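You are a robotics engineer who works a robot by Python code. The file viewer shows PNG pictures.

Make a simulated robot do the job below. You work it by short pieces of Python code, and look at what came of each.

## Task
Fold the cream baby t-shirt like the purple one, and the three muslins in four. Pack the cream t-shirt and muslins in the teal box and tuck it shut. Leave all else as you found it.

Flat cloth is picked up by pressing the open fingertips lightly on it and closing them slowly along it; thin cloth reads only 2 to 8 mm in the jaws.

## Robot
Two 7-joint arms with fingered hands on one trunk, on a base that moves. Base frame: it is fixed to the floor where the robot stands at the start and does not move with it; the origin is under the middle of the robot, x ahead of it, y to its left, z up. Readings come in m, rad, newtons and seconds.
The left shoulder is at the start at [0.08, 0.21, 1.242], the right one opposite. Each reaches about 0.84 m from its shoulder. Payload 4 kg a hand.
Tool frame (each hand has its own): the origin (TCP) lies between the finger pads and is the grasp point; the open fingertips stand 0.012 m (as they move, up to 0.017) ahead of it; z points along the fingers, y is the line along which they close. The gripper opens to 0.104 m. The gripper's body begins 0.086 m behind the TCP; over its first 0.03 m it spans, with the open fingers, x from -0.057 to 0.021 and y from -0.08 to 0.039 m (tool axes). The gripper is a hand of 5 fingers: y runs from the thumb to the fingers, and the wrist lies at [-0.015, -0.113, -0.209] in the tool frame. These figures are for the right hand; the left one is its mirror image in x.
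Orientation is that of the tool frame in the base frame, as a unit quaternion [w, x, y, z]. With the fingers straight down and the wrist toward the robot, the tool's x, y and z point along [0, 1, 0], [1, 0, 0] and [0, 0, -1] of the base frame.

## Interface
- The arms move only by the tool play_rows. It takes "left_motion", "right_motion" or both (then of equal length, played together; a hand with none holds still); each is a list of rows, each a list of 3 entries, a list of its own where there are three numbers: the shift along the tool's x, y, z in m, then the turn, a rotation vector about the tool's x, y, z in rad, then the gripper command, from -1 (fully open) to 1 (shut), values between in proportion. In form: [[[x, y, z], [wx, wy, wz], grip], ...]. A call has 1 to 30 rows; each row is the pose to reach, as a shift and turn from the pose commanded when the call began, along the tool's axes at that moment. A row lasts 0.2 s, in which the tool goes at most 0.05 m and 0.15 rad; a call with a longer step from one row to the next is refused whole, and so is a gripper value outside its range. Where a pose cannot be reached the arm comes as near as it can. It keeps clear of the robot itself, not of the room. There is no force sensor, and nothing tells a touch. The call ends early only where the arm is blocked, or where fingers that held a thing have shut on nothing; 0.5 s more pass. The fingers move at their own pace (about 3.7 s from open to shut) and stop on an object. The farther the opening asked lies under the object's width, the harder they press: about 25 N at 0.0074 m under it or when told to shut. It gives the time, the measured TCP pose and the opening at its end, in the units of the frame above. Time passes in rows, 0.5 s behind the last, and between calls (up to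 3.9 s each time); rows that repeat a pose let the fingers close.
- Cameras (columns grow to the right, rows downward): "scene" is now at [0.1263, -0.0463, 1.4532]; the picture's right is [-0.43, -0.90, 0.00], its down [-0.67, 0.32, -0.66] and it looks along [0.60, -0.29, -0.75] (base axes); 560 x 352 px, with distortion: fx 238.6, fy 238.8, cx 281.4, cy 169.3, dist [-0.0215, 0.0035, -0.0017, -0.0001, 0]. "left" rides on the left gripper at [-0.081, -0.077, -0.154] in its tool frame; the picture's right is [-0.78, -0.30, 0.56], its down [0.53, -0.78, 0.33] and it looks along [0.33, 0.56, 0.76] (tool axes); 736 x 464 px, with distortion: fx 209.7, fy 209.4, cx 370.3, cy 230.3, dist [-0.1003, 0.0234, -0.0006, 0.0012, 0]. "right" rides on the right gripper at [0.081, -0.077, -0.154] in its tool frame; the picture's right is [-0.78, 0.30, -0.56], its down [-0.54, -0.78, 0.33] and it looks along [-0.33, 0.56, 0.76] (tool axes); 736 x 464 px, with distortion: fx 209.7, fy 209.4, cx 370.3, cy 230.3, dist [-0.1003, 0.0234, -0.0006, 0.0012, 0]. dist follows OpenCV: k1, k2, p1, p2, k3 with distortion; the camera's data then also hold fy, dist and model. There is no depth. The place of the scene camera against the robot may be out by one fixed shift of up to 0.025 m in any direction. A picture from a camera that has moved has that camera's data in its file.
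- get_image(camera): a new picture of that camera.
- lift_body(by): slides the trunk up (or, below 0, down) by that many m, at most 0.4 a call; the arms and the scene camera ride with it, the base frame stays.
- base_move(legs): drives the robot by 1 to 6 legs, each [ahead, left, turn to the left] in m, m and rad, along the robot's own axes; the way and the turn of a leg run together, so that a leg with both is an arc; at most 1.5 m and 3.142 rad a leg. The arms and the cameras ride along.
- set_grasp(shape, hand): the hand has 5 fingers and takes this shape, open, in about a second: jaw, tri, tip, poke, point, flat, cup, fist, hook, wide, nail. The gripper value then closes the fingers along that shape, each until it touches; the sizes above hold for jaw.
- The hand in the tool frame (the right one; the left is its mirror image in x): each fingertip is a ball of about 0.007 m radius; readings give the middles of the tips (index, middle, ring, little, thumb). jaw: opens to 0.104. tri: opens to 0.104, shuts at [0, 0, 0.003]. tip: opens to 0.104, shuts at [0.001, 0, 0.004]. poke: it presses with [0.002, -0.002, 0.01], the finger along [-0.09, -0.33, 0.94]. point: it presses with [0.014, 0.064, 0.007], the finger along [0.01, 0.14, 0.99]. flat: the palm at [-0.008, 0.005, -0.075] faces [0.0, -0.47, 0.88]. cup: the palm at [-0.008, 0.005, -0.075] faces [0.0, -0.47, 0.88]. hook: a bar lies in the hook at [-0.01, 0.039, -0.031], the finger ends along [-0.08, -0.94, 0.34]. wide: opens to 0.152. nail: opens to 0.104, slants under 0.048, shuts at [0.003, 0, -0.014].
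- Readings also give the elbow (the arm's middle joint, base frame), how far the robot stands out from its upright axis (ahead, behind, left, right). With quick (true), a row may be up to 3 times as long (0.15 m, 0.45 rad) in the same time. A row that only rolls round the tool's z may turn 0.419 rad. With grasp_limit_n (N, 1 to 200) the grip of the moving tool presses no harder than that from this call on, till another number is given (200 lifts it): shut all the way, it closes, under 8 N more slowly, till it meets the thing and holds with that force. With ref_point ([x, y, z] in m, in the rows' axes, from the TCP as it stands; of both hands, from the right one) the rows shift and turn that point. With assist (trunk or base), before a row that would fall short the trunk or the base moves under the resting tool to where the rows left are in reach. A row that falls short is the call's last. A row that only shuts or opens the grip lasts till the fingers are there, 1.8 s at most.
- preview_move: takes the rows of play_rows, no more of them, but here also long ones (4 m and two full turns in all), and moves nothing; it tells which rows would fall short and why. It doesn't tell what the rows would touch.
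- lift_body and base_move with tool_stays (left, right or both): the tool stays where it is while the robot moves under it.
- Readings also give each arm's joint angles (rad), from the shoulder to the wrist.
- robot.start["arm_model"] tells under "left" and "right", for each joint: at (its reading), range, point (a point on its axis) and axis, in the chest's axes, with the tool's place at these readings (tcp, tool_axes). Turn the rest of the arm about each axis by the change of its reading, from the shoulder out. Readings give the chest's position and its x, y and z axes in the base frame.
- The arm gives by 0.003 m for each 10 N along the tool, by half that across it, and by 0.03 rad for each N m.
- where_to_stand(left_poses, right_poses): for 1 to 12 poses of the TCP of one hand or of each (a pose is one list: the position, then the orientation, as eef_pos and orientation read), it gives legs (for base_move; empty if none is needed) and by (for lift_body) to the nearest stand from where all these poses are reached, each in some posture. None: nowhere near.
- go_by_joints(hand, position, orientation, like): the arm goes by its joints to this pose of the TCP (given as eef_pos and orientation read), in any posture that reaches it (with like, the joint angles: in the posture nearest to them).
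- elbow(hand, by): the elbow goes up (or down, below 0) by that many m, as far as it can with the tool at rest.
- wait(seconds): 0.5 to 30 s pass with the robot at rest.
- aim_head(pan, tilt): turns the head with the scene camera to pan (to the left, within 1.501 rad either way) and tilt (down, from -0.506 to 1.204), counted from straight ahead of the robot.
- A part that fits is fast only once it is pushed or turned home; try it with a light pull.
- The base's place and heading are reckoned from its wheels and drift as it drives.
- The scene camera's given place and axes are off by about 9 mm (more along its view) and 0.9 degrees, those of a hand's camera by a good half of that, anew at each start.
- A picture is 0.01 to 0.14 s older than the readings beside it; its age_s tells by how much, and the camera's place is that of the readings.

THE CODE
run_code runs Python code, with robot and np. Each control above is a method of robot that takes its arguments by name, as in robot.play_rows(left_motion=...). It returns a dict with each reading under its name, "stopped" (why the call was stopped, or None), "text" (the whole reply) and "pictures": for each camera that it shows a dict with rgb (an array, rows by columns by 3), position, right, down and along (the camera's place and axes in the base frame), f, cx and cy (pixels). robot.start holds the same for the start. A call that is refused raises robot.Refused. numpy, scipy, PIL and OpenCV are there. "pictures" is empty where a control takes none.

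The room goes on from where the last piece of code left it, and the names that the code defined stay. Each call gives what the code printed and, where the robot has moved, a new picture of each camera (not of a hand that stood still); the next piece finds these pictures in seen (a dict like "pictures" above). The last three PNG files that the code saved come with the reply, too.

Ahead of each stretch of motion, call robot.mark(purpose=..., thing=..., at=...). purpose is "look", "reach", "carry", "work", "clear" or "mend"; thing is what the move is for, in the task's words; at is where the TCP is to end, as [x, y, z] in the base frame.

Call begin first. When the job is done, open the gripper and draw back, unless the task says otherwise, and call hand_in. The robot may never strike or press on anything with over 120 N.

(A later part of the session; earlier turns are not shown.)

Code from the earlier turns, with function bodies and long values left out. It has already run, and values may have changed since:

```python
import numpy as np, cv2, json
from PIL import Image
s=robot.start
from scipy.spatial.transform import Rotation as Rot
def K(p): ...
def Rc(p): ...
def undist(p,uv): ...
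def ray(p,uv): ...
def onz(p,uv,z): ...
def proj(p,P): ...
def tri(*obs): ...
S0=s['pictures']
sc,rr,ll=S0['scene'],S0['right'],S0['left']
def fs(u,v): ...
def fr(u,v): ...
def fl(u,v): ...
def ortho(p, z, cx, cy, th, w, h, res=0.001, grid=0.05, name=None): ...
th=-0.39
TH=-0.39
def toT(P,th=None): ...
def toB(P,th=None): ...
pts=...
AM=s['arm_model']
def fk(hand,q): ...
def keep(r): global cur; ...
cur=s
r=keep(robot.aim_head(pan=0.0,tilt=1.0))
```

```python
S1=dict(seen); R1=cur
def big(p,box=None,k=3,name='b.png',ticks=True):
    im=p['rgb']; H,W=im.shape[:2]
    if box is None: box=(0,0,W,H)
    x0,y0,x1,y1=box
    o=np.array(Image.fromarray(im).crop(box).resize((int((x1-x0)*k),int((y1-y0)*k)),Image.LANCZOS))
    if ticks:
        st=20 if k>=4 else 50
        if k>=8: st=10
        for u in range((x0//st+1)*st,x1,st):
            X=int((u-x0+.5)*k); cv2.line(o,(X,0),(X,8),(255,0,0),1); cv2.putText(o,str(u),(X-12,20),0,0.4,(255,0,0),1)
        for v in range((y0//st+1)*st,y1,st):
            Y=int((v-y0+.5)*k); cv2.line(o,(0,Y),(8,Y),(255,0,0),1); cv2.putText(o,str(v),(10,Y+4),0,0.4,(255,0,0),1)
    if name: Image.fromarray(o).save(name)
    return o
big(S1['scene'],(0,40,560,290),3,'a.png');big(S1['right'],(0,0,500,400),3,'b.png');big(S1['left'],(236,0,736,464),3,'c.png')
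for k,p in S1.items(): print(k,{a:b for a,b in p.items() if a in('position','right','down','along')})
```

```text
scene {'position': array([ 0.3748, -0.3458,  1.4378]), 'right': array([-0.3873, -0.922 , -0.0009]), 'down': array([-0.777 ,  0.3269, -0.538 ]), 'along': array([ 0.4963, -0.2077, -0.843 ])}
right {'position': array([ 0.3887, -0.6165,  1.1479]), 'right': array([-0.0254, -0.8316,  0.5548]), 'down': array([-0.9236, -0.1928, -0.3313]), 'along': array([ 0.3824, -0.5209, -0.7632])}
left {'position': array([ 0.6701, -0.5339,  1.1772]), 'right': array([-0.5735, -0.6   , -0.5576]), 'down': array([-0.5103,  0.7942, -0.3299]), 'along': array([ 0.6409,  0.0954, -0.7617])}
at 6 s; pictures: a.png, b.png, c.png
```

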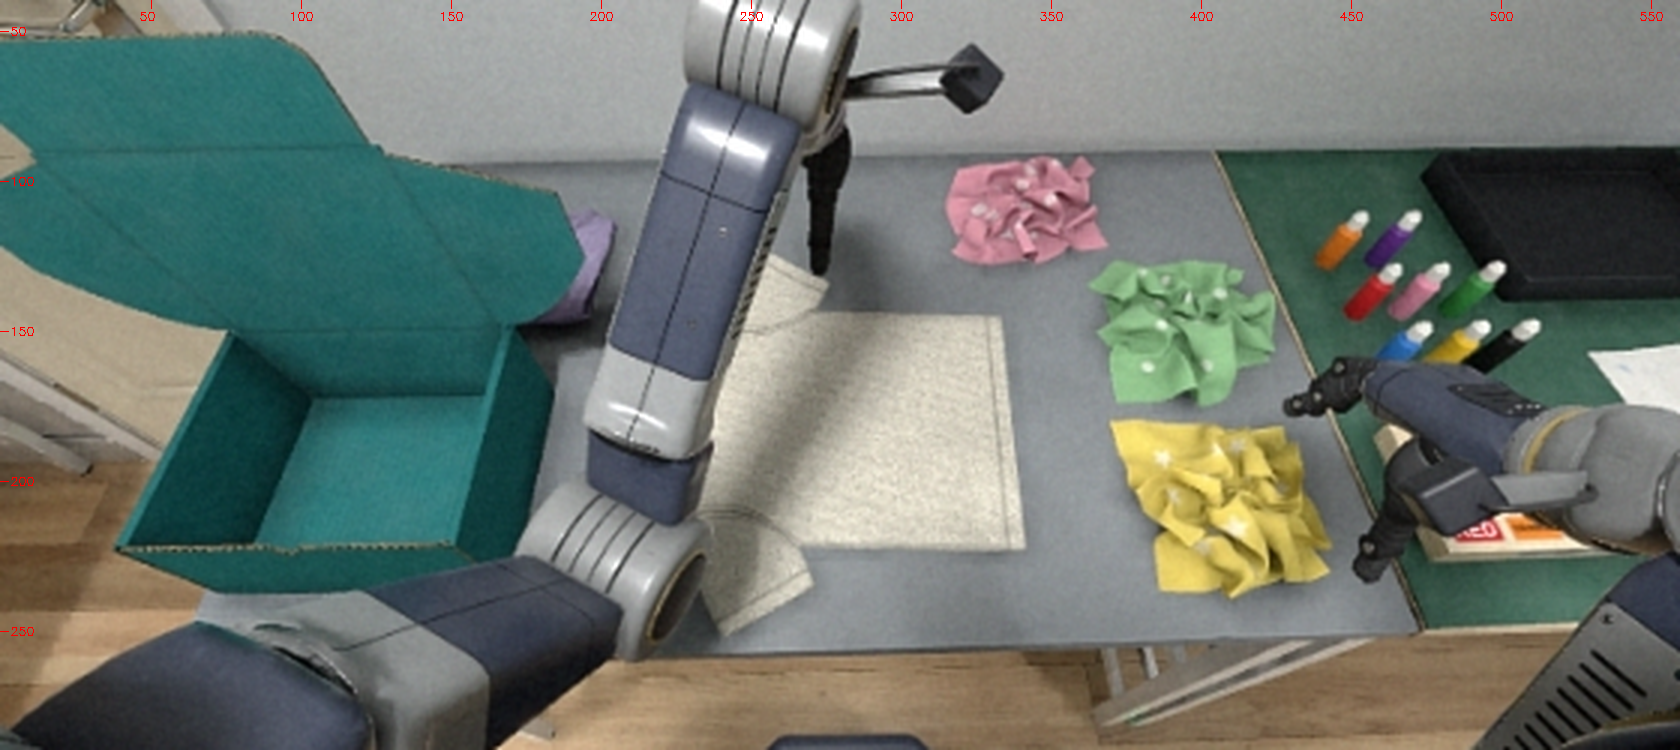

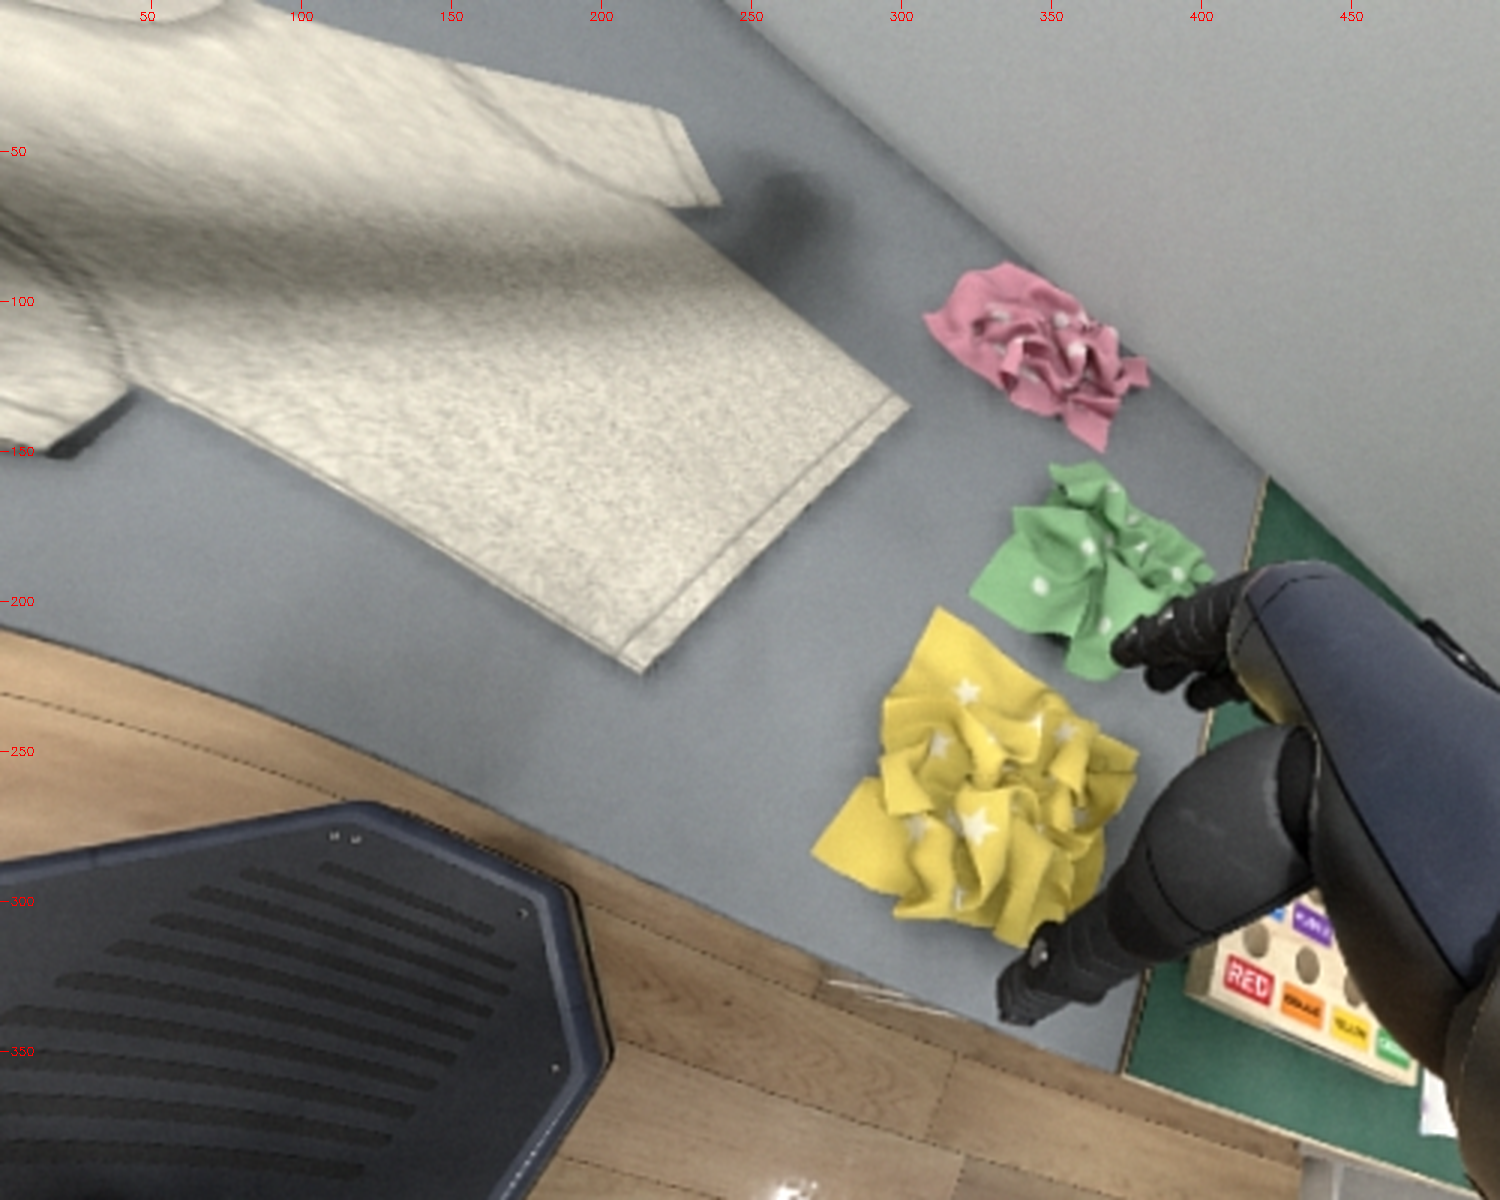

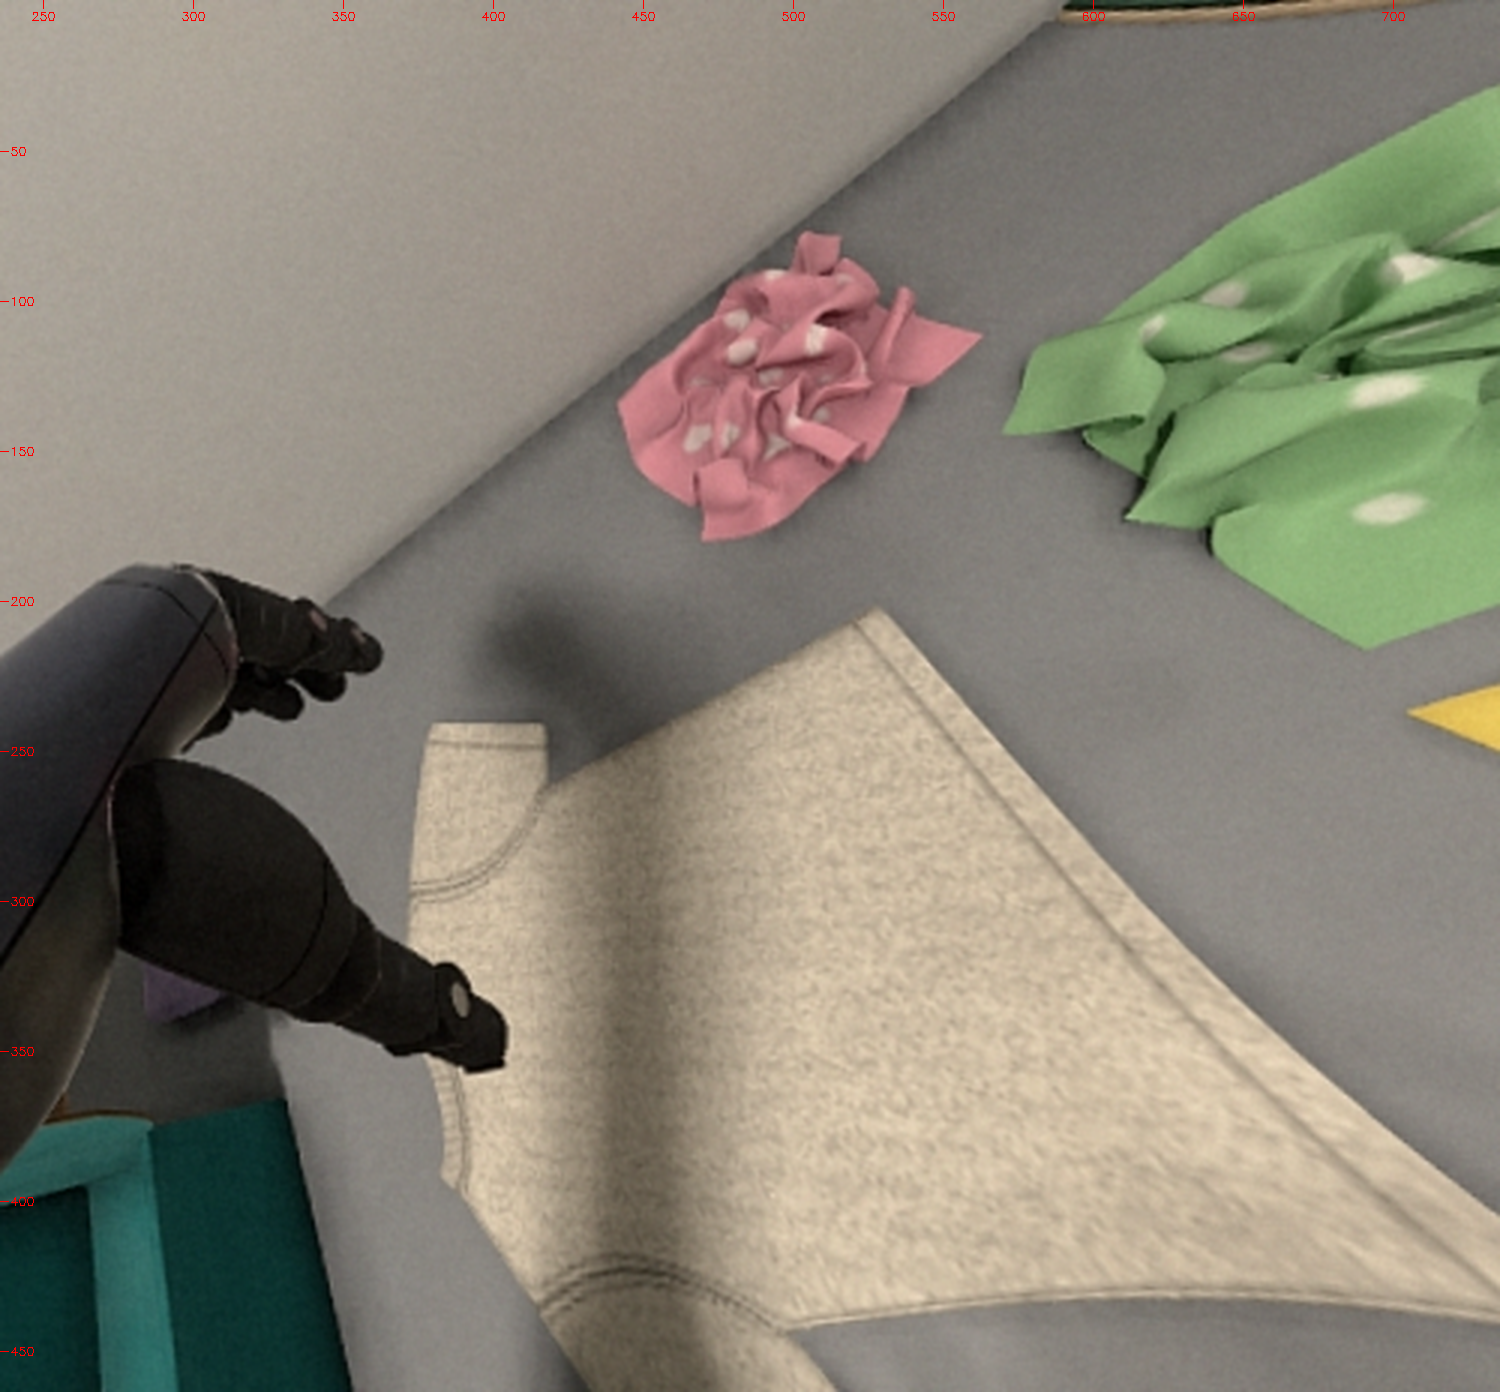

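```python
def q2R(q): return Rot.from_quat([q[1],q[2],q[3],q[0]]).as_matrix()
def R2q(R):
    q=Rot.from_matrix(R).as_quat(); return [float(q[3]),float(q[0]),float(q[1]),float(q[2])]
def tips(r,h): return np.array(r[h+'_eef_pos'])+np.array(r[h+'_fingertips'])@q2R(r[h+'_orientation']).T
def overlay(p,box,k,P,rad=None,name=None,col=(255,0,0)):
    o=big(p,box,k,None)
    for X,(u,v) in zip(P,proj(p,P)):
        rr_=3 if rad is None else int(rad/np.linalg.norm(X-p['position'])*p['f']*k)
        cv2.circle(o,(int((u-box[0]+.5)*k),int((v-box[1]+.5)*k)),rr_,col,1)
    if name: Image.fromarray(o).save(name)
    return o
a=overlay(S1['right'],(310,180,430,360),6,tips(R1,'right'),0.007)
b=overlay(S1['left'],(310,180,430,360),6,tips(R1,'left'),0.007)
Image.fromarray(np.hstack([a,b])).save('a.png')
a=overlay(S1['scene'],(410,150,490,250),8,tips(R1,'right'),0.007)
b=overlay(S1['scene'],(240,60,320,160),8,tips(R1,'left'),0.007)
Image.fromarray(np.hstack([a,b])).save('b.png')
a=overlay(S0['scene'],(320,150,400,250),8,tips(s,'right'),0.007)
b=overlay(S0['scene'],(150,120,230,220),8,tips(s,'left'),0.007)
Image.fromarray(np.hstack([a,b])).save('c.png')
```

```text
at 6 s; pictures: a.png, b.png, c.png
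```

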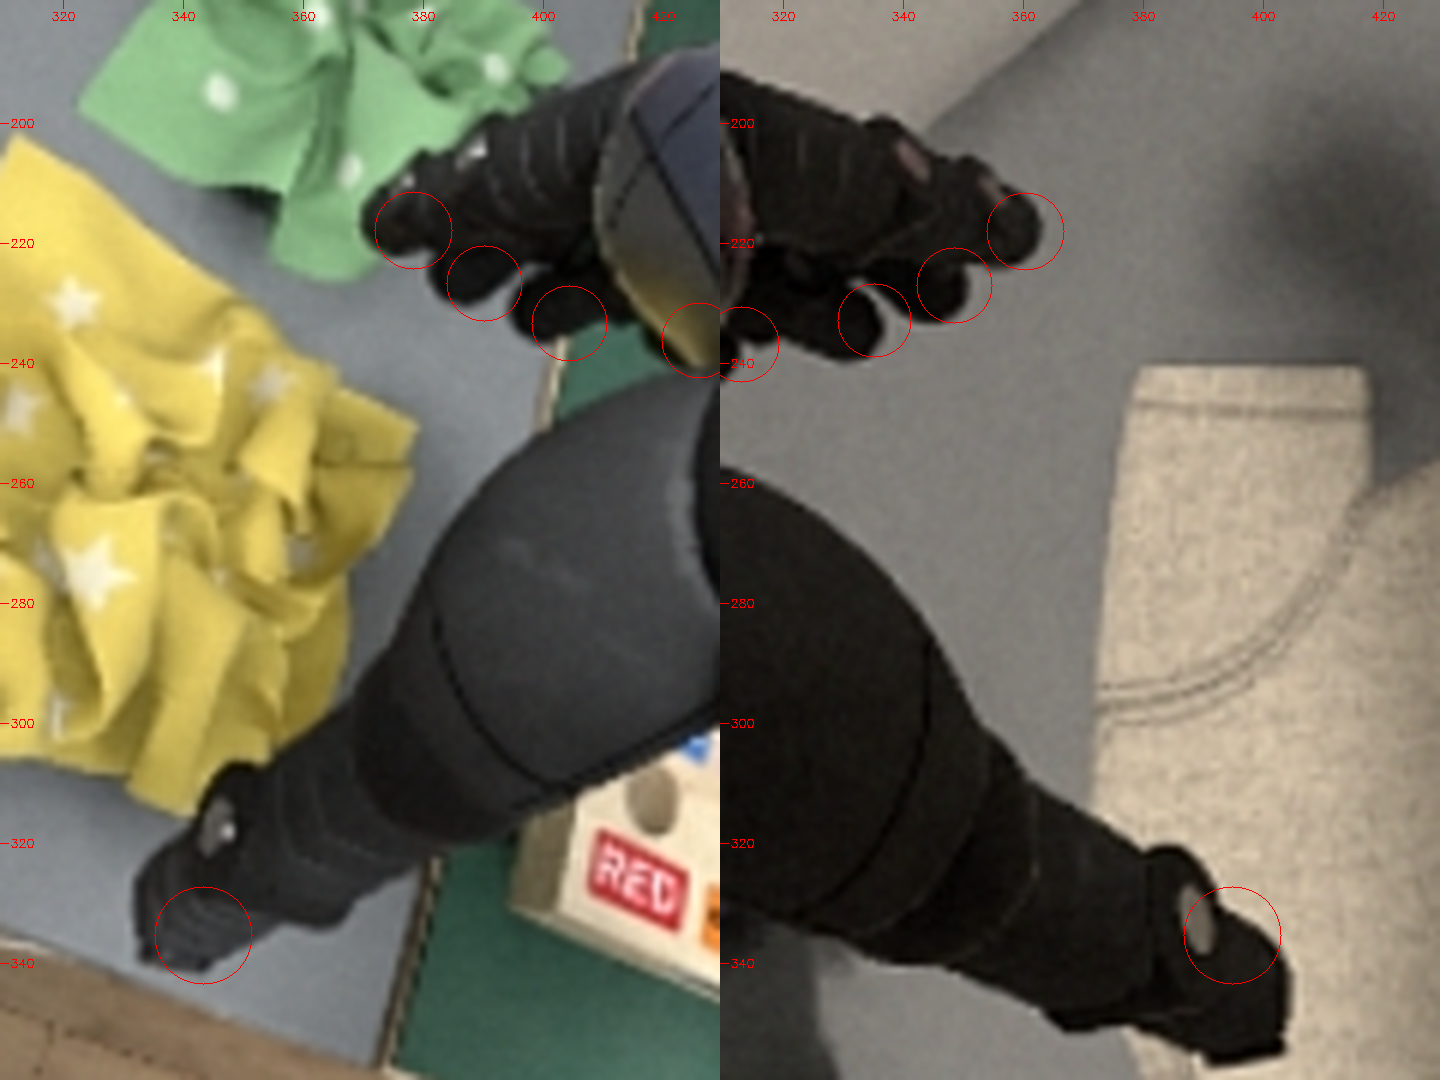

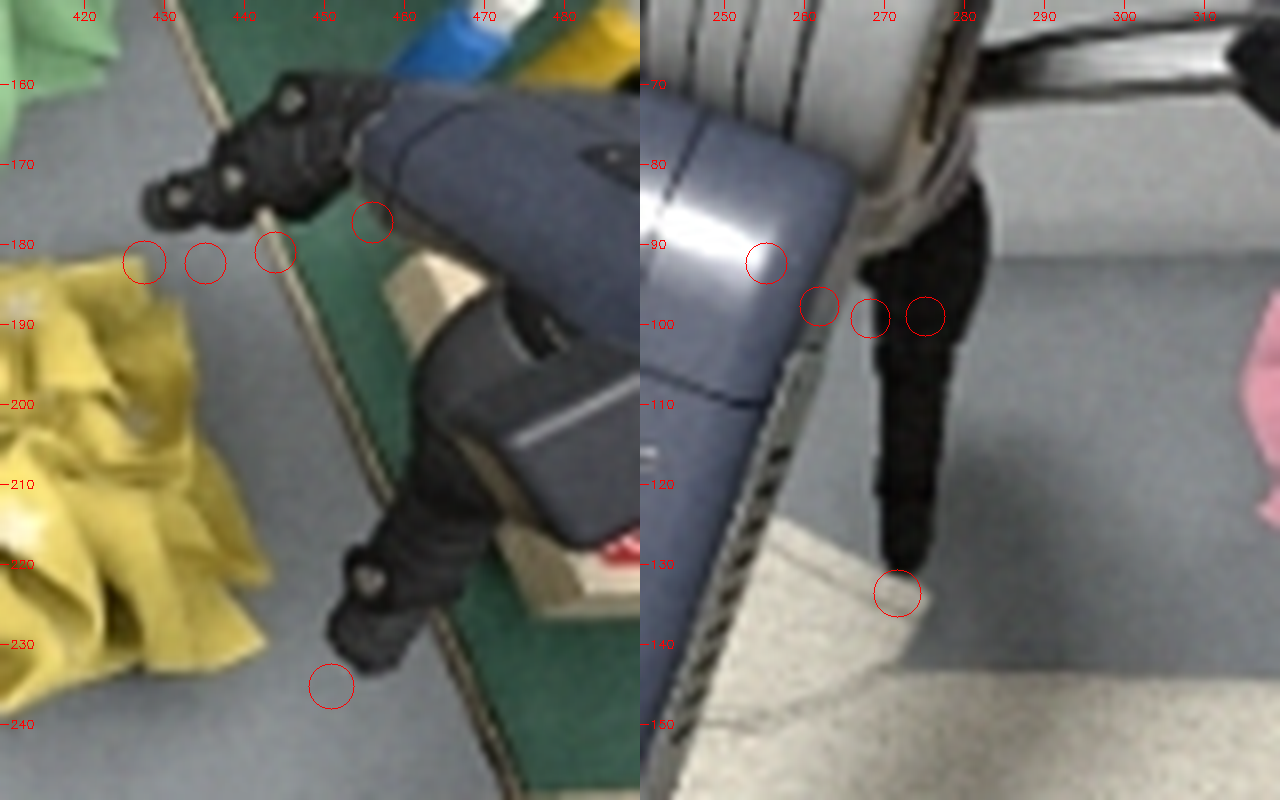

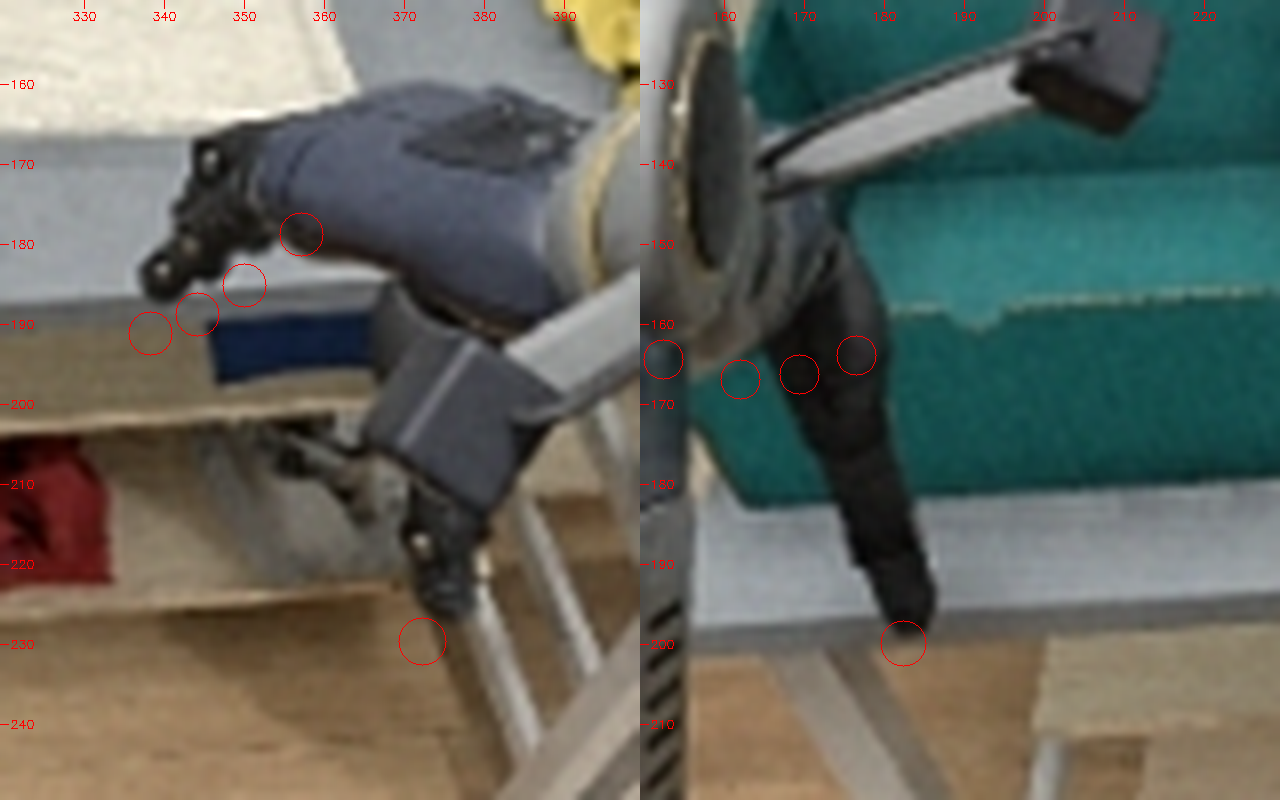

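```python
from scipy.optimize import least_squares
def cv_(box,k): return lambda X,Y:(box[0]+(X+.5)/k-.5,box[1]+(Y+.5)/k-.5)
g1=cv_((0,40),3);g2=cv_((0,0),3);g3=cv_((236,0),3)
# views: name -> (cam, picture, stand id, reading)
V={'s0':('scene',S0['scene'],0,s),'r0':('right',S0['right'],0,s),'l0':('left',S0['left'],0,s),
   's1':('scene',S1['scene'],1,R1),'r1':('right',S1['right'],1,R1),'l1':('left',S1['left'],1,R1)}
OBS={ # name:(flat?, {view:uv})
'hemF':(1,{'s1':g1(1002,317),'r1':g2(911,405),'l1':g3(878,604),'s0':fs(1053,361)}),
'hemN':(1,{'s1':g1(1026,549),'r1':g2(643,674)}),
'slFl':(1,{'s1':g1(829,280),'r1':g2(722,204),'l1':g3(545,724),'s0':fs(918,345),'r0':fr(1001,661)}),
'slFu':(1,{'r1':g2(678,113),'l1':g3(429,724),'s0':fs(872,328),'r0':fr(977,585)}),
'slNu':(1,{'s1':g1(725,635),'s0':fs(886,556),'r0':fr(641,745),'l0':fl(1383,535)}),
'slNl':(1,{'s1':g1(814,585),'s0':fs(946,522),'r0':fr(770,821)}),
'neckN':(1,{'s0':fs(806,455),'r0':fr(729,551),'l0':fl(1000,349),'l1':g3(443,1177)}),
'neckF':(1,{'s0':fs(806,403),'r0':fr(808,530),'l0':fl(962,247)}),
'tabBR':(0,{'s1':g1(1215,152),'r1':g2(1268,478),'s0':fs(1192,258)}),
'tabFR':(0,{'s1':g1(1421,631),'r1':g2(1122,1074)}),
'yFL':(0,{'s1':g1(1111,421),'r1':g2(938,606),'l1':g3(1406,712),'s0':fs(1145,422)}),
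'gNL':(0,{'s1':g1(1114,403),'r1':g2(970,595),'l1':g3(1367,649),'s0':fs(1146,408)}),
'pNR':(0,{'s1':g1(1109,245),'r1':g2(1104,451),'l1':g3(982,335),'s0':fs(1122,318)}),
'boxFRb':(0,{'s0':fs(716,537),'r0':fr(491,457),'l0':fl(863,580)}),
'boxFRt':(0,{'s0':fs(703,467),'r0':fr(561,279),'l0':fl(832,464)}),
'boxBRt':(0,{'s0':fs(712,349),'r0':fr(783,272),'l0':fl(752,208),'s1':g1(515,324)}),
'boxFLb':(0,{'s0':fs(492,550),'r0':fr(220,118),'l0':fl(503,680)}),
'boxBRb':(0,{'r0':fr(701,413),'l1':g3(286,1098),'s1':g1(556,388)}),
'wingR':(0,{'s0':fs(777,225),'r0':fr(1070,170),'s1':g1(556,191)}),
'wingL':(0,{'s0':fs(354,243),'l0':fl(175,316)}),
'lidTL':(0,{'s0':fs(437,203),'l0':fl(207,158)}),
'lidTR':(0,{'s0':fs(671,187),'s1':g1(383,148)}),
'leg':(0,{'s0':fs(642,812),'r0':fr(165,788),'l0':fl(768,848)}),
}
TIPOBS=[('r1','right',0,(375.8,216.0)),('r1','right',1,(386.8,224.3)),('r1','right',2,(400.5,231)),('r1','right',4,(339.8,333.2)),
('l1','left',0,(356.8,217.8)),('l1','left',1,(344.6,227)),('l1','left',2,(330.2,233.6)),('l1','left',4,(396.3,347)),
('s1','right',0,(429.8,175.3)),('s1','right',4,(455.5,230)),('s1','left',4,(272.7,128.5)),
('s0','right',0,(339.8,184.5)),('s0','right',4,(375.3,224)),('s0','left',4,(183.2,196))]
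TIPOBS=[t for t in TIPOBS if not(t[0]=='l1' and t[2]==4)]
CAMS=['scene','right','left']
def corr(p,cam,x,head):
    i=CAMS.index(cam);d=x[6*i:6*i+6];R=Rc(p);q=dict(p)
    pos=np.array(p['position'])+R@d[:3]
    if cam=='scene': pos=pos+Rot.from_euler('z',head).as_matrix()@x[18:21]
    R=R@Rot.from_rotvec(d[3:]).as_matrix()
    q.update(position=pos,right=R[:,0],down=R[:,1],along=R[:,2]);return q
def runBA(ref=1,verbose=True):
    names=list(OBS);stands=sorted({v[2] for v in V.values()}-{ref})
    P0=[tri(*[(V[k][1],uv) for k,uv in OBS[n][1].items()])[0] for n in names]
    x0=np.concatenate([np.zeros(21),[0.80],np.zeros(3*len(stands)),np.ravel(P0)]);o=22+3*len(stands)
    def res(x,show=False):
        C={k:corr(v[1],v[0],x,v[3]['robot x, y, heading'][2]) for k,v in V.items()};out=[]
        for i,n in enumerate(names):
            P=x[o+3*i:o+3*i+3]
            for k,uv in OBS[n][1].items():
                Q=P
                if V[k][2]!=ref:
                    j=22+3*stands.index(V[k][2]);Q=Rot.from_euler('z',x[j+2]).apply(P)+[x[j],x[j+1],0]
                e=proj(C[k],Q)[0]-uv;out+=list(e/0.6)
                if show and np.linalg.norm(e)>1.2: print('  ',n,k,e)
            if OBS[n][0]: out.append((P[2]-x[21])/0.0015)
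        for k,h,i,uv in TIPOBS:
            e=proj(C[k],tips(V[k][3],h)[i])[0]-uv;out+=list(e/1.0)
            if show and np.linalg.norm(e)>1.2: print('  tip',k,h,i,e)
        out+=list(x[0:3]/0.006)+list(x[3:6]/0.01)+list(x[6:9]/0.003)+list(x[9:12]/0.006)+list(x[12:15]/0.003)+list(x[15:18]/0.006)+list(x[18:21]/0.012)+list(x[22:o]/0.01)
        return np.array(out)
    sol=least_squares(res,x0,loss='soft_l1',x_scale=0.01);x=sol.x;res(x,verbose)
    cov=np.linalg.inv(sol.jac.T@sol.jac)
    print('cams',x[:18].reshape(3,6),'shift',x[18:21],'zflat',x[21],'+-',np.sqrt(cov[21,21]),'stands',x[22:o])
    return x[:21],{n:x[o+3*i:o+3*i+3] for i,n in enumerate(names)}
XC,LM=runBA()
for n,P in LM.items(): print(n,P,toT(P))
```

```text
slFu l1 [ 1.4778 -0.8827]
   boxBRt r0 [1.4556 1.5937]
   lidTL s0 [ 1.109  -0.6451]
  tip r1 right 4 [-0.0059 -1.2801]
  tip s1 right 0 [0.9447 1.3018]
  tip s0 right 0 [0.5605 1.1703]
cams [[-0.0028  0.0034  0.0006 -0.0102  0.0006  0.0043]
 [ 0.0023  0.004  -0.0015  0.0094  0.0044  0.0022]
 [ 0.0033 -0.0004  0.0132 -0.0007 -0.0015  0.0093]] shift [ 0.0009  0.0006 -0.0065] zflat 0.8013513236472346 +- 0.0038346226826845528 stands [-0.0033  0.0037  0.0058]
hemF [ 0.7568 -0.6893  0.8008] [ 0.9621 -0.3498  0.8008]
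hemN [ 0.5135 -0.5778  0.8013] [ 0.6947 -0.3392  0.8013]
slFl [ 0.8733 -0.5329  0.8013] [ 1.0103 -0.1609  0.8013]
slFu [ 0.9442 -0.4867  0.8022] [ 1.0583 -0.0912  0.8022]
slNu [ 0.5477 -0.3026  0.8023] [ 0.6216 -0.0717  0.8023]
slNl [ 0.5593 -0.3887  0.8018] [ 0.6651 -0.1469  0.8018]
neckN [ 0.7419 -0.2891  0.7999] [0.7961 0.0147 0.7999]
neckF [ 0.8281 -0.3303  0.8011] [0.8915 0.0093 0.8011]
tabBR [ 0.8911 -1.097   0.7893] [ 1.2412 -0.6759  0.7893]
tabFR [ 0.3115 -0.8703  0.7813] [ 0.619  -0.6865  0.7813]
yFL [ 0.597  -0.725   0.7978] [ 0.8278 -0.4436  0.7978]
gNL [ 0.6129 -0.7448  0.7974] [ 0.85   -0.4558  0.7974]
pNR [ 0.7983 -0.8598  0.7996] [ 1.0652 -0.4917  0.7996]
boxFRb [ 0.6652 -0.1417  0.797 ] [0.6691 0.1218 0.797 ]
boxFRt [ 0.6615 -0.1407  0.9142] [0.6653 0.1213 0.9142]
boxBRt [ 0.851  -0.2165  0.9133] [0.8694 0.1233 0.9133]
boxFLb [0.7604 0.098  0.7972] [0.6661 0.3798 0.7972]
boxBRb [ 0.8507 -0.2177  0.8008] [0.8696 0.1221 0.8008]
wingR [ 0.8201 -0.3037  1.0666] [0.8739 0.0309 1.0666]
wingL [0.9757 0.1067 1.0709] [0.8618 0.4697 1.0709]
lidTL [0.9263 0.0081 1.1151] [0.8537 0.3597 1.1151]
lidTR [ 0.8557 -0.2072  1.1109] [0.8702 0.1337 1.1109]
leg [ 0.7351  0.1042 -0.0227] [ 0.6403  0.3758 -0.0227]
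at 6 s; pictures: none, as the robot has not moved
```

```python
from scipy.spatial.transform import Slerp
R0=np.array([[0,1,0],[1,0,0],[0,0,-1.]]).T
def ori(yaw=0,pitch=0,roll=0):
    # table frame; yaw: heading of tool y (deg, + left); pitch: + = fingers (tool z) point toward tool +y (forward); roll: + = tool z toward the left of heading
    return Rot.from_euler('z',yaw,degrees=True).as_matrix()@Rot.from_euler('y',-pitch,degrees=True).as_matrix()@Rot.from_euler('x',roll,degrees=True).as_matrix()@R0
def RTB(): return Rot.from_euler('z',TH).as_matrix()
def meas(h,r=None):
    r=r or cur; return toT(r[h+'_eef_pos']),RTB().T@q2R(r[h+'_orientation'])
CMD={h:list(meas(h))+[-1.0] for h in('left','right')}
def sync(*hs):
    for h in hs or('left','right'): CMD[h][0],CMD[h][1]=meas(h)
def gap2g(w): return float(np.clip(1-2*w/0.104,-1,1))
def cam(name,pics=None,r=None):
    # corrected camera, expressed in the table frame
    p=(pics or seen)[name]; q=corr(p,name,XC,(r or cur)['robot x, y, heading'][2])
    for k in('position','right','down','along'): q[k]=toT(q[k])
    return q
def snap(*names):
    out={}
    for n in names or CAMS:
        g=robot.get_image(camera=n); out[n]=cam(n,g['pictures'])
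    return out
def path(h,wps,start=None):
    # wps: list of (pos,R,grip,n_rows); None keeps the previous value
    p,R,g=start or CMD[h];out=[]
    for p2,R2,g2_,n in wps:
        p2=p if p2 is None else np.array(p2,float);R2=R if R2 is None else R2;g2_=g if g2_ is None else g2_
        rv=Rot.from_matrix(R.T@R2).as_rotvec()
        for i in range(1,n+1):
            t=i/n;out.append((p+(p2-p)*t,R@Rot.from_rotvec(rv*t).as_matrix(),g+(g2_-g)*t))
        p,R,g=p2,R2,g2_
    return out
def rows_of(h,seq):
    p,R,_=CMD[h]
    return [[list(map(float,R.T@(a-p))),list(map(float,Rot.from_matrix(R.T@b).as_rotvec())),float(np.clip(g,-1,1))] for a,b,g in seq]
def chk(h,seq):
    p,R,_=CMD[h];m1=m2=0
    for a,b,g in seq:
        m1=max(m1,np.linalg.norm(a-p));m2=max(m2,np.linalg.norm(Rot.from_matrix(R.T@b).as_rotvec()));p,R=a,b
    return m1,m2
def pad(L,Rr):
    n=max(len(L or[]),len(Rr or[]))
    if L: L=L+[L[-1]]*(n-len(L))
    if Rr: Rr=Rr+[Rr[-1]]*(n-len(Rr))
    return L,Rr,n
def preview(L=None,Rr=None):
    L,Rr,n=pad(L,Rr);st=int(np.ceil(n/30));idx=sorted(set(list(range(n-1,-1,-st))));kw={}
    for h,q in(('left',L),('right',Rr)):
        if q: kw[h+'_motion']=rows_of(h,[q[i] for i in idx]);print(h,'max step',np.round(chk(h,q),3),'rows',n)
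    t=robot.preview_move(**kw)['text'];print(t[:900]);return t
def state():
    for h in('left','right'):
        p,R=meas(h);e=Rot.from_matrix(CMD[h][1].T@R).as_rotvec()
        print(h,'T',p,'err mm',np.round((p-CMD[h][0])*1000,1),'rot',np.round(e,3),'gap',cur[h+'_finger_gap'],'q',cur[h+'_joint angles'],'elb',np.round(toT(cur[h+'_elbow']),2))
    print('t',cur['time'],'chest',toT(cur['chest position']))
def play(L=None,Rr=None,show=True,**kw):
    L,Rr,n=pad(L,Rr)
    for h,q in(('left',L),('right',Rr)):
        if q and not kw.get('quick'):
            m1,m2=chk(h,q);assert m1<=0.05 and m2<=0.15,(h,m1,m2)
    for i in range(0,n,30):
        a={h+'_motion':rows_of(h,q[i:i+30]) for h,q in(('left',L),('right',Rr)) if q}
        r=keep(robot.play_rows(**a,**kw))
        for h,q in(('left',L),('right',Rr)):
            if q: CMD[h]=list(q[min(i+29,n-1)])
        if r.get('stopped'):
            print(r['text'][:600]);sync(*[h for h,q in(('left',L),('right',Rr)) if q]);break
    if show: state()
    return r
def mark(purpose,thing,at): robot.mark(purpose=purpose,thing=thing,at=[round(float(v),3) for v in toB(at)])
def top(p,z,X0,X1,Y0,Y1,res=0.001,name=None,grid=0.05,pts=None):
    # top view in the table frame: up = +X, left = +Y
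    im=ortho(p,z,(X0+X1)/2,(Y0+Y1)/2,0,Y1-Y0,X1-X0,res).copy()
    if grid:
        ov=im.copy()
        for X in np.arange(np.ceil(X0/grid),np.floor(X1/grid)+1)*grid:
            v=int(round((X1-X)/res));cv2.line(ov,(0,v),(im.shape[1],v),(0,0,255),1);cv2.putText(im,'%.2f'%X,(2,v-2),0,0.42,(255,0,0),1);cv2.putText(ov,'%.2f'%X,(2,v-2),0,0.42,(255,0,0),1)
        for Y in np.arange(np.ceil(Y0/grid),np.floor(Y1/grid)+1)*grid:
            u=int(round((Y1-Y)/res));cv2.line(ov,(u,0),(u,im.shape[0]),(0,0,255),1);cv2.putText(im,'%.2f'%Y,(u+2,12),0,0.42,(255,0,0),1);cv2.putText(ov,'%.2f'%Y,(u+2,12),0,0.42,(255,0,0),1)
        im=cv2.addWeighted(im,0.75,ov,0.25,0)
    for P in (pts if pts is not None else []): cv2.circle(im,(int(round((Y1-P[1])/res)),int(round((X1-P[0])/res))),4,(255,0,0),1)
    if name: Image.fromarray(im).save(name)
    return im
C1={n:cam(n,S1,R1) for n in CAMS}
HC={}
for h in('left','right'):
    p,R=meas(h,R1);HC[h]=(R.T@(C1[h]['position']-p),R.T@Rc(C1[h]))
def virt(h,p,R):
    q=dict(C1[h]);M=R@HC[h][1];q.update(position=np.array(p)+R@HC[h][0],right=M[:,0],down=M[:,1],along=M[:,2]);return q
purple=np.array([[0.95,0.10,0.81],[1.12,0.10,0.81],[1.12,0.28,0.81],[0.95,0.28,0.81]])
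for yaw in(0,30,60,90):
  for P in([1.03,-0.10,0.92],[1.05,-0.06,0.98]):
    v=virt('left',P,ori(yaw));print('L',yaw,P,v['position'],proj(v,purple).round().tolist())
for yaw in(0,30,60,90):
    v=virt('right',[0.97,-0.30,0.95],ori(yaw));print('R',yaw,v['position'],proj(v,purple).round().tolist())
top(C1['scene'],0.80,0.58,1.26,-0.72,0.42,name='a.png');
```

```text
L 0 [1.03, -0.1, 0.92] [ 0.9595 -0.1795  1.063 ] [[322.0, 398.0], [304.0, 290.0], [252.0, 325.0], [255.0, 418.0]]
L 0 [1.05, -0.06, 0.98] [ 0.9795 -0.1395  1.123 ] [[371.0, 396.0], [344.0, 295.0], [287.0, 328.0], [297.0, 417.0]]
L 30 [1.03, -0.1, 0.92] [ 1.0087 -0.2041  1.063 ] [[304.0, 325.0], [322.0, 232.0], [272.0, 238.0], [254.0, 309.0]]
L 30 [1.05, -0.06, 0.98] [ 1.0287 -0.1641  1.123 ] [[342.0, 341.0], [356.0, 249.0], [300.0, 251.0], [285.0, 322.0]]
L 60 [1.03, -0.1, 0.92] [ 1.0636 -0.2008  1.063 ] [[311.0, 262.0], [358.0, 184.0], [313.0, 166.0], [278.0, 225.0]]
L 60 [1.05, -0.06, 0.98] [ 1.0836 -0.1608  1.123 ] [[339.0, 287.0], [383.0, 213.0], [334.0, 189.0], [300.0, 246.0]]
L 90 [1.03, -0.1, 0.92] [ 1.1095 -0.1705  1.063 ] [[337.0, 209.0], [412.0, 150.0], [377.0, 105.0], [322.0, 156.0]]
L 90 [1.05, -0.06, 0.98] [ 1.1295 -0.1305  1.123 ] [[354.0, 241.0], [426.0, 190.0], [390.0, 138.0], [336.0, 184.0]]
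R 0 [ 0.8903 -0.2241  1.1059] [[-535.0, -41.0], [99.0, 35.0], [-1007.0, -748.0], [-46776.0, -18602.0]]
R 30 [ 0.863  -0.2741  1.1059] [[165.0, 61.0], [272.0, 71.0], [230.0, 2.0], [70.0, -74.0]]
R 60 [ 0.8644 -0.3311  1.1059] [[297.0, 88.0], [365.0, 117.0], [357.0, 72.0], [298.0, 40.0]]
R 90 [ 0.8941 -0.3797  1.1059] [[378.0, 134.0], [425.0, 176.0], [432.0, 143.0], [394.0, 106.0]]
at 6 s; pictures: a.png
```

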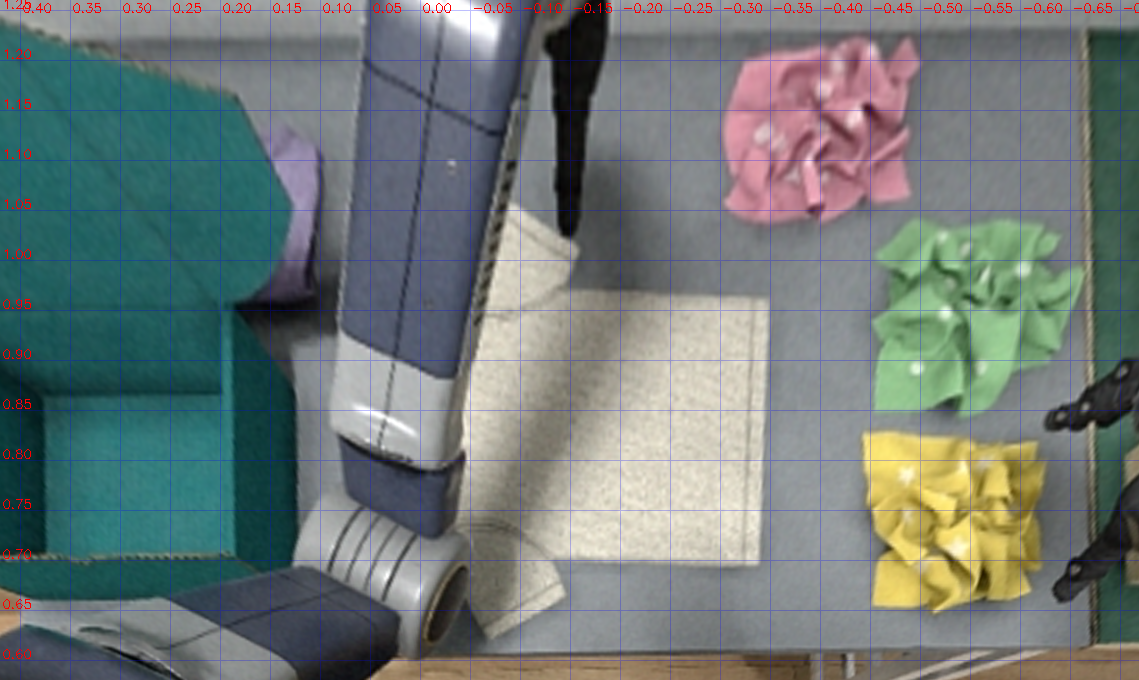

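```python
def chest(r=None):
    r=r or cur; A=np.array(r['chest axes']).T
    return toT(r['chest position']),RTB().T@A
print(chest())
def ik(h,p,R,q0=None,ch=None,iters=150):
    cp,cR=ch or chest();pt=cR.T@(np.array(p)-cp);Rt=cR.T@R
    q=np.array(cur[h+'_joint angles'] if q0 is None else q0,float);rg=np.array(AM[h]['range'])
    for _ in range(iters):
        t,Rr_,pts,axs=fk(h,q)
        e=np.concatenate([pt-t,0.3*Rot.from_matrix(Rt@Rr_.T).as_rotvec()])
        if np.linalg.norm(e)<1e-4: break
        J=np.vstack([np.cross(axs,t-pts).T,0.3*axs.T])
        free=np.ones(7)
        for _ in range(3):
            Jf=J*free;dq=Jf.T@np.linalg.solve(Jf@Jf.T+1e-4*np.eye(6),e)
            bad=((q<=rg[:,0]+0.021)&(dq<0))|((q>=rg[:,1]-0.021)&(dq>0))
            if not bad.any(): break
            free[bad]=0
        dq*=min(1,0.2/np.abs(dq).max());q=np.clip(q+dq,rg[:,0]+0.02,rg[:,1]-0.02)
    t,Rr_,pts,axs=fk(h,q)
    return q,float(np.linalg.norm(e)),pts@cR.T+cp
HP=np.array([(0,305),(100,288),(135,290),(275,188),(305,188),(362,212),(350,235),(300,250),(335,275),(365,310),(390,322),(406,345),(400,358),(330,338),(275,315),(250,360),(212,410),(185,464),(0,464)],np.float32)
for P,o in [([1.04,-0.03,1.0],(0,0,40)),([1.04,-0.03,1.0],(0,0,50)),([1.04,-0.02,1.03],(20,10,40)),([1.04,-0.02,1.03],(0,15,40)),([1.05,0.0,1.03],(0,15,35)),([1.05,0.0,1.0],(0,20,45)),([1.03,-0.02,1.0],(45,25,25))]:
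    R=ori(*o);v=virt('left',P,R);uv=proj(v,purple);q,e,pts=ik('left',P,R)
    print(P,o,'cam',v['position'].round(2),uv.round().tolist(),[round(-cv2.pointPolygonTest(HP,(float(a),float(b)),True)) for a,b in uv],'\n    ik',round(e,4),q.round(2),'elb',pts[3].round(2),'wr',pts[5].round(2))
```

```text
(array([ 0.3578, -0.1763,  1.2421]), array([[ 1.    ,  0.0068,  0.0019],
       [-0.0068,  1.    , -0.0009],
       [-0.0019,  0.0009,  1.    ]]))
[1.04, -0.03, 1.0] (0, 0, 40) cam [ 0.97 -0.18  1.06] [[487.0, 344.0], [435.0, 249.0], [402.0, 289.0], [431.0, 362.0]] [81, 82, 34, 30] 
    ik 0.0 [-0.22  1.03 -0.34  0.86 -0.54 -1.46  0.17] elb [ 0.68 -0.01  1.07] wr [ 0.93 -0.15  1.17]
[1.04, -0.03, 1.0] (0, 0, 50) cam [ 0.97 -0.19  1.03] [[513.0, 333.0], [452.0, 237.0], [425.0, 279.0], [459.0, 351.0]] [107, 94, 55, 54] 
    ik 0.0 [-0.25  1.04 -0.42  0.75 -0.63 -1.47  0.2 ] elb [ 0.68 -0.02  1.08] wr [ 0.93 -0.18  1.15]
[1.04, -0.02, 1.03] (20, 10, 40) cam [ 1.02 -0.19  1.08] [[486.0, 336.0], [468.0, 234.0], [420.0, 255.0], [428.0, 326.0]] [81, 108, 72, 29] 
    ik 0.0001 [-0.3   1.17 -0.34  0.61 -0.73 -1.58  0.56] elb [ 0.7  -0.04  1.11] wr [ 0.95 -0.18  1.18]
[1.04, -0.02, 1.03] (0, 15, 40) cam [ 0.96 -0.17  1.07] [[513.0, 383.0], [472.0, 271.0], [428.0, 306.0], [445.0, 389.0]] [114, 97, 40, 55] 
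    ik 0.0 [-0.18  0.89 -0.37  1.11 -0.68 -1.38  0.28] elb [0.65 0.   1.04] wr [ 0.89 -0.14  1.16]
[1.05, 0.0, 1.03] (0, 15, 35) cam [ 0.96 -0.15  1.08] [[514.0, 395.0], [470.0, 277.0], [420.0, 313.0], [437.0, 400.0]] [120, 92, 30, 56] 
    ik 0.0 [-0.13  0.88 -0.31  1.14 -0.6  -1.32  0.23] elb [0.65 0.01 1.04] wr [ 0.89 -0.11  1.17]
[1.05, 0.0, 1.0] (0, 20, 45) cam [ 0.97 -0.16  1.02] [[523.0, 410.0], [483.0, 272.0], [437.0, 310.0], [449.0, 402.0]] [134, 105, 45, 66] 
    ik 0.0 [-0.16  0.82 -0.4   1.04 -0.84 -1.27  0.42] elb [0.64 0.01 1.02] wr [ 0.89 -0.14  1.11]
[1.03, -0.02, 1.0] (45, 25, 25) cam [ 1.05 -0.19  1.06] [[433.0, 339.0], [470.0, 243.0], [418.0, 237.0], [392.0, 301.0]] [28, 112, 61, 20] 
    ik 0.0 [-0.37  1.17 -0.26  0.42 -0.92 -1.64  1.16] elb [ 0.69 -0.06  1.11] wr [ 0.95 -0.2   1.13]
at 6 s; pictures: none, as the robot has not moved
```

```python
from scipy.interpolate import PchipInterpolator, CubicSpline
def flow(h,wps,n=None,v=0.035,w=0.11,start=None,ease=True):
    # smooth path through waypoints (pos,R,grip); eased at both ends
    p,R,g=start or CMD[h];Ps=[np.array(p,float)];Rs=[R];Gs=[g]
    for a,b,c in wps:
        Ps.append(Ps[-1] if a is None else np.array(a,float));Rs.append(Rs[-1] if b is None else b);Gs.append(Gs[-1] if c is None else c)
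    d=[max(np.linalg.norm(Ps[i+1]-Ps[i])/v,np.linalg.norm(Rot.from_matrix(Rs[i].T@Rs[i+1]).as_rotvec())/w,0.3) for i in range(len(Ps)-1)]
    t=np.concatenate([[0],np.cumsum(d)]);n=n or int(np.ceil(t[-1]))+1
    u=np.arange(1,n+1)/n
    if ease: u=0.55*u+0.45*(3*u*u-2*u**3)
    u=np.clip(u*t[-1],0,t[-1])
    P=PchipInterpolator(t,np.array(Ps))(u);RR=Slerp(t,Rot.from_matrix(np.array(Rs)))(u).as_matrix();G=np.interp(u,t,Gs)
    return [(P[i],RR[i],float(G[i])) for i in range(n)]
sync()
g0=gap2g(0.045)
L=flow('left',[([1.05,-0.04,1.02],ori(0,5,38),g0)],n=15)
Rr=flow('right',[([0.92,-0.37,0.93],ori(0),g0)],n=15)
t=preview(L,Rr)
```

```text
left max step [0.016 0.055] rows 15
right max step [0.024 0.001] rows 15
every row is in reach
left fingertips at the last pose, as now bent (base frame): [[1.008, -0.46, 1.02], [1.014, -0.447, 1.03], [1.018, -0.437, 1.043], [1.013, -0.435, 1.067], [0.902, -0.412, 1.014]]
right fingertips at the last pose, as now bent (base frame): [[0.766, -0.707, 0.928], [0.76, -0.724, 0.927], [0.754, -0.739, 0.931], [0.746, -0.752, 0.95], [0.655, -0.668, 0.929]]
at 6 s; pictures: scene
```

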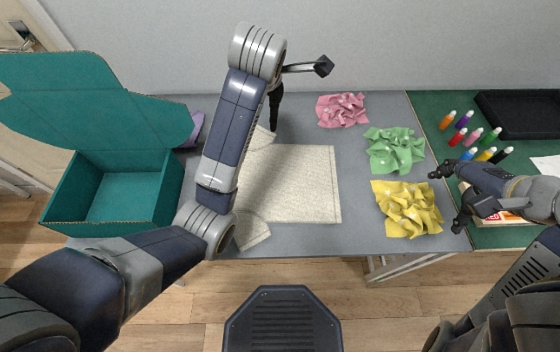

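```python
mark('look','purple t-shirt (the sample), on the way to the cream t-shirt',[1.05,-0.04,1.02])
r=play(L,Rr)
C2=snap();R2=cur;S2={n:robot.get_image(camera=n)['pictures'][n] for n in CAMS}
big(C2['left'],(340,180,620,440),5,'a.png')
top(C2['left'],0.81,0.88,1.24,0.0,0.40,res=0.0004,name='b.png');
```

```text
left T [ 1.0489 -0.0399  1.0211] err mm [-1.1  0.1  1.1] rot [-0.002  0.    -0.001] gap 0.0437 q [-0.223, 1.021, -0.335, 0.925, -0.557, -1.443, 0.213] elb [ 0.68 -0.02  1.07]
right T [ 0.9191 -0.3689  0.93  ] err mm [-0.9  1.1  0. ] rot [-0.001  0.002 -0.003] gap 0.045 q [0.682, 0.71, -1.011, 1.632, 0.36, -1.388, 0.442] elb [ 0.57 -0.52  1.01]
t 9.8 chest [ 0.3592 -0.1761  1.2424]
at 10 s; pictures: scene, right, left, a.png, b.png
```

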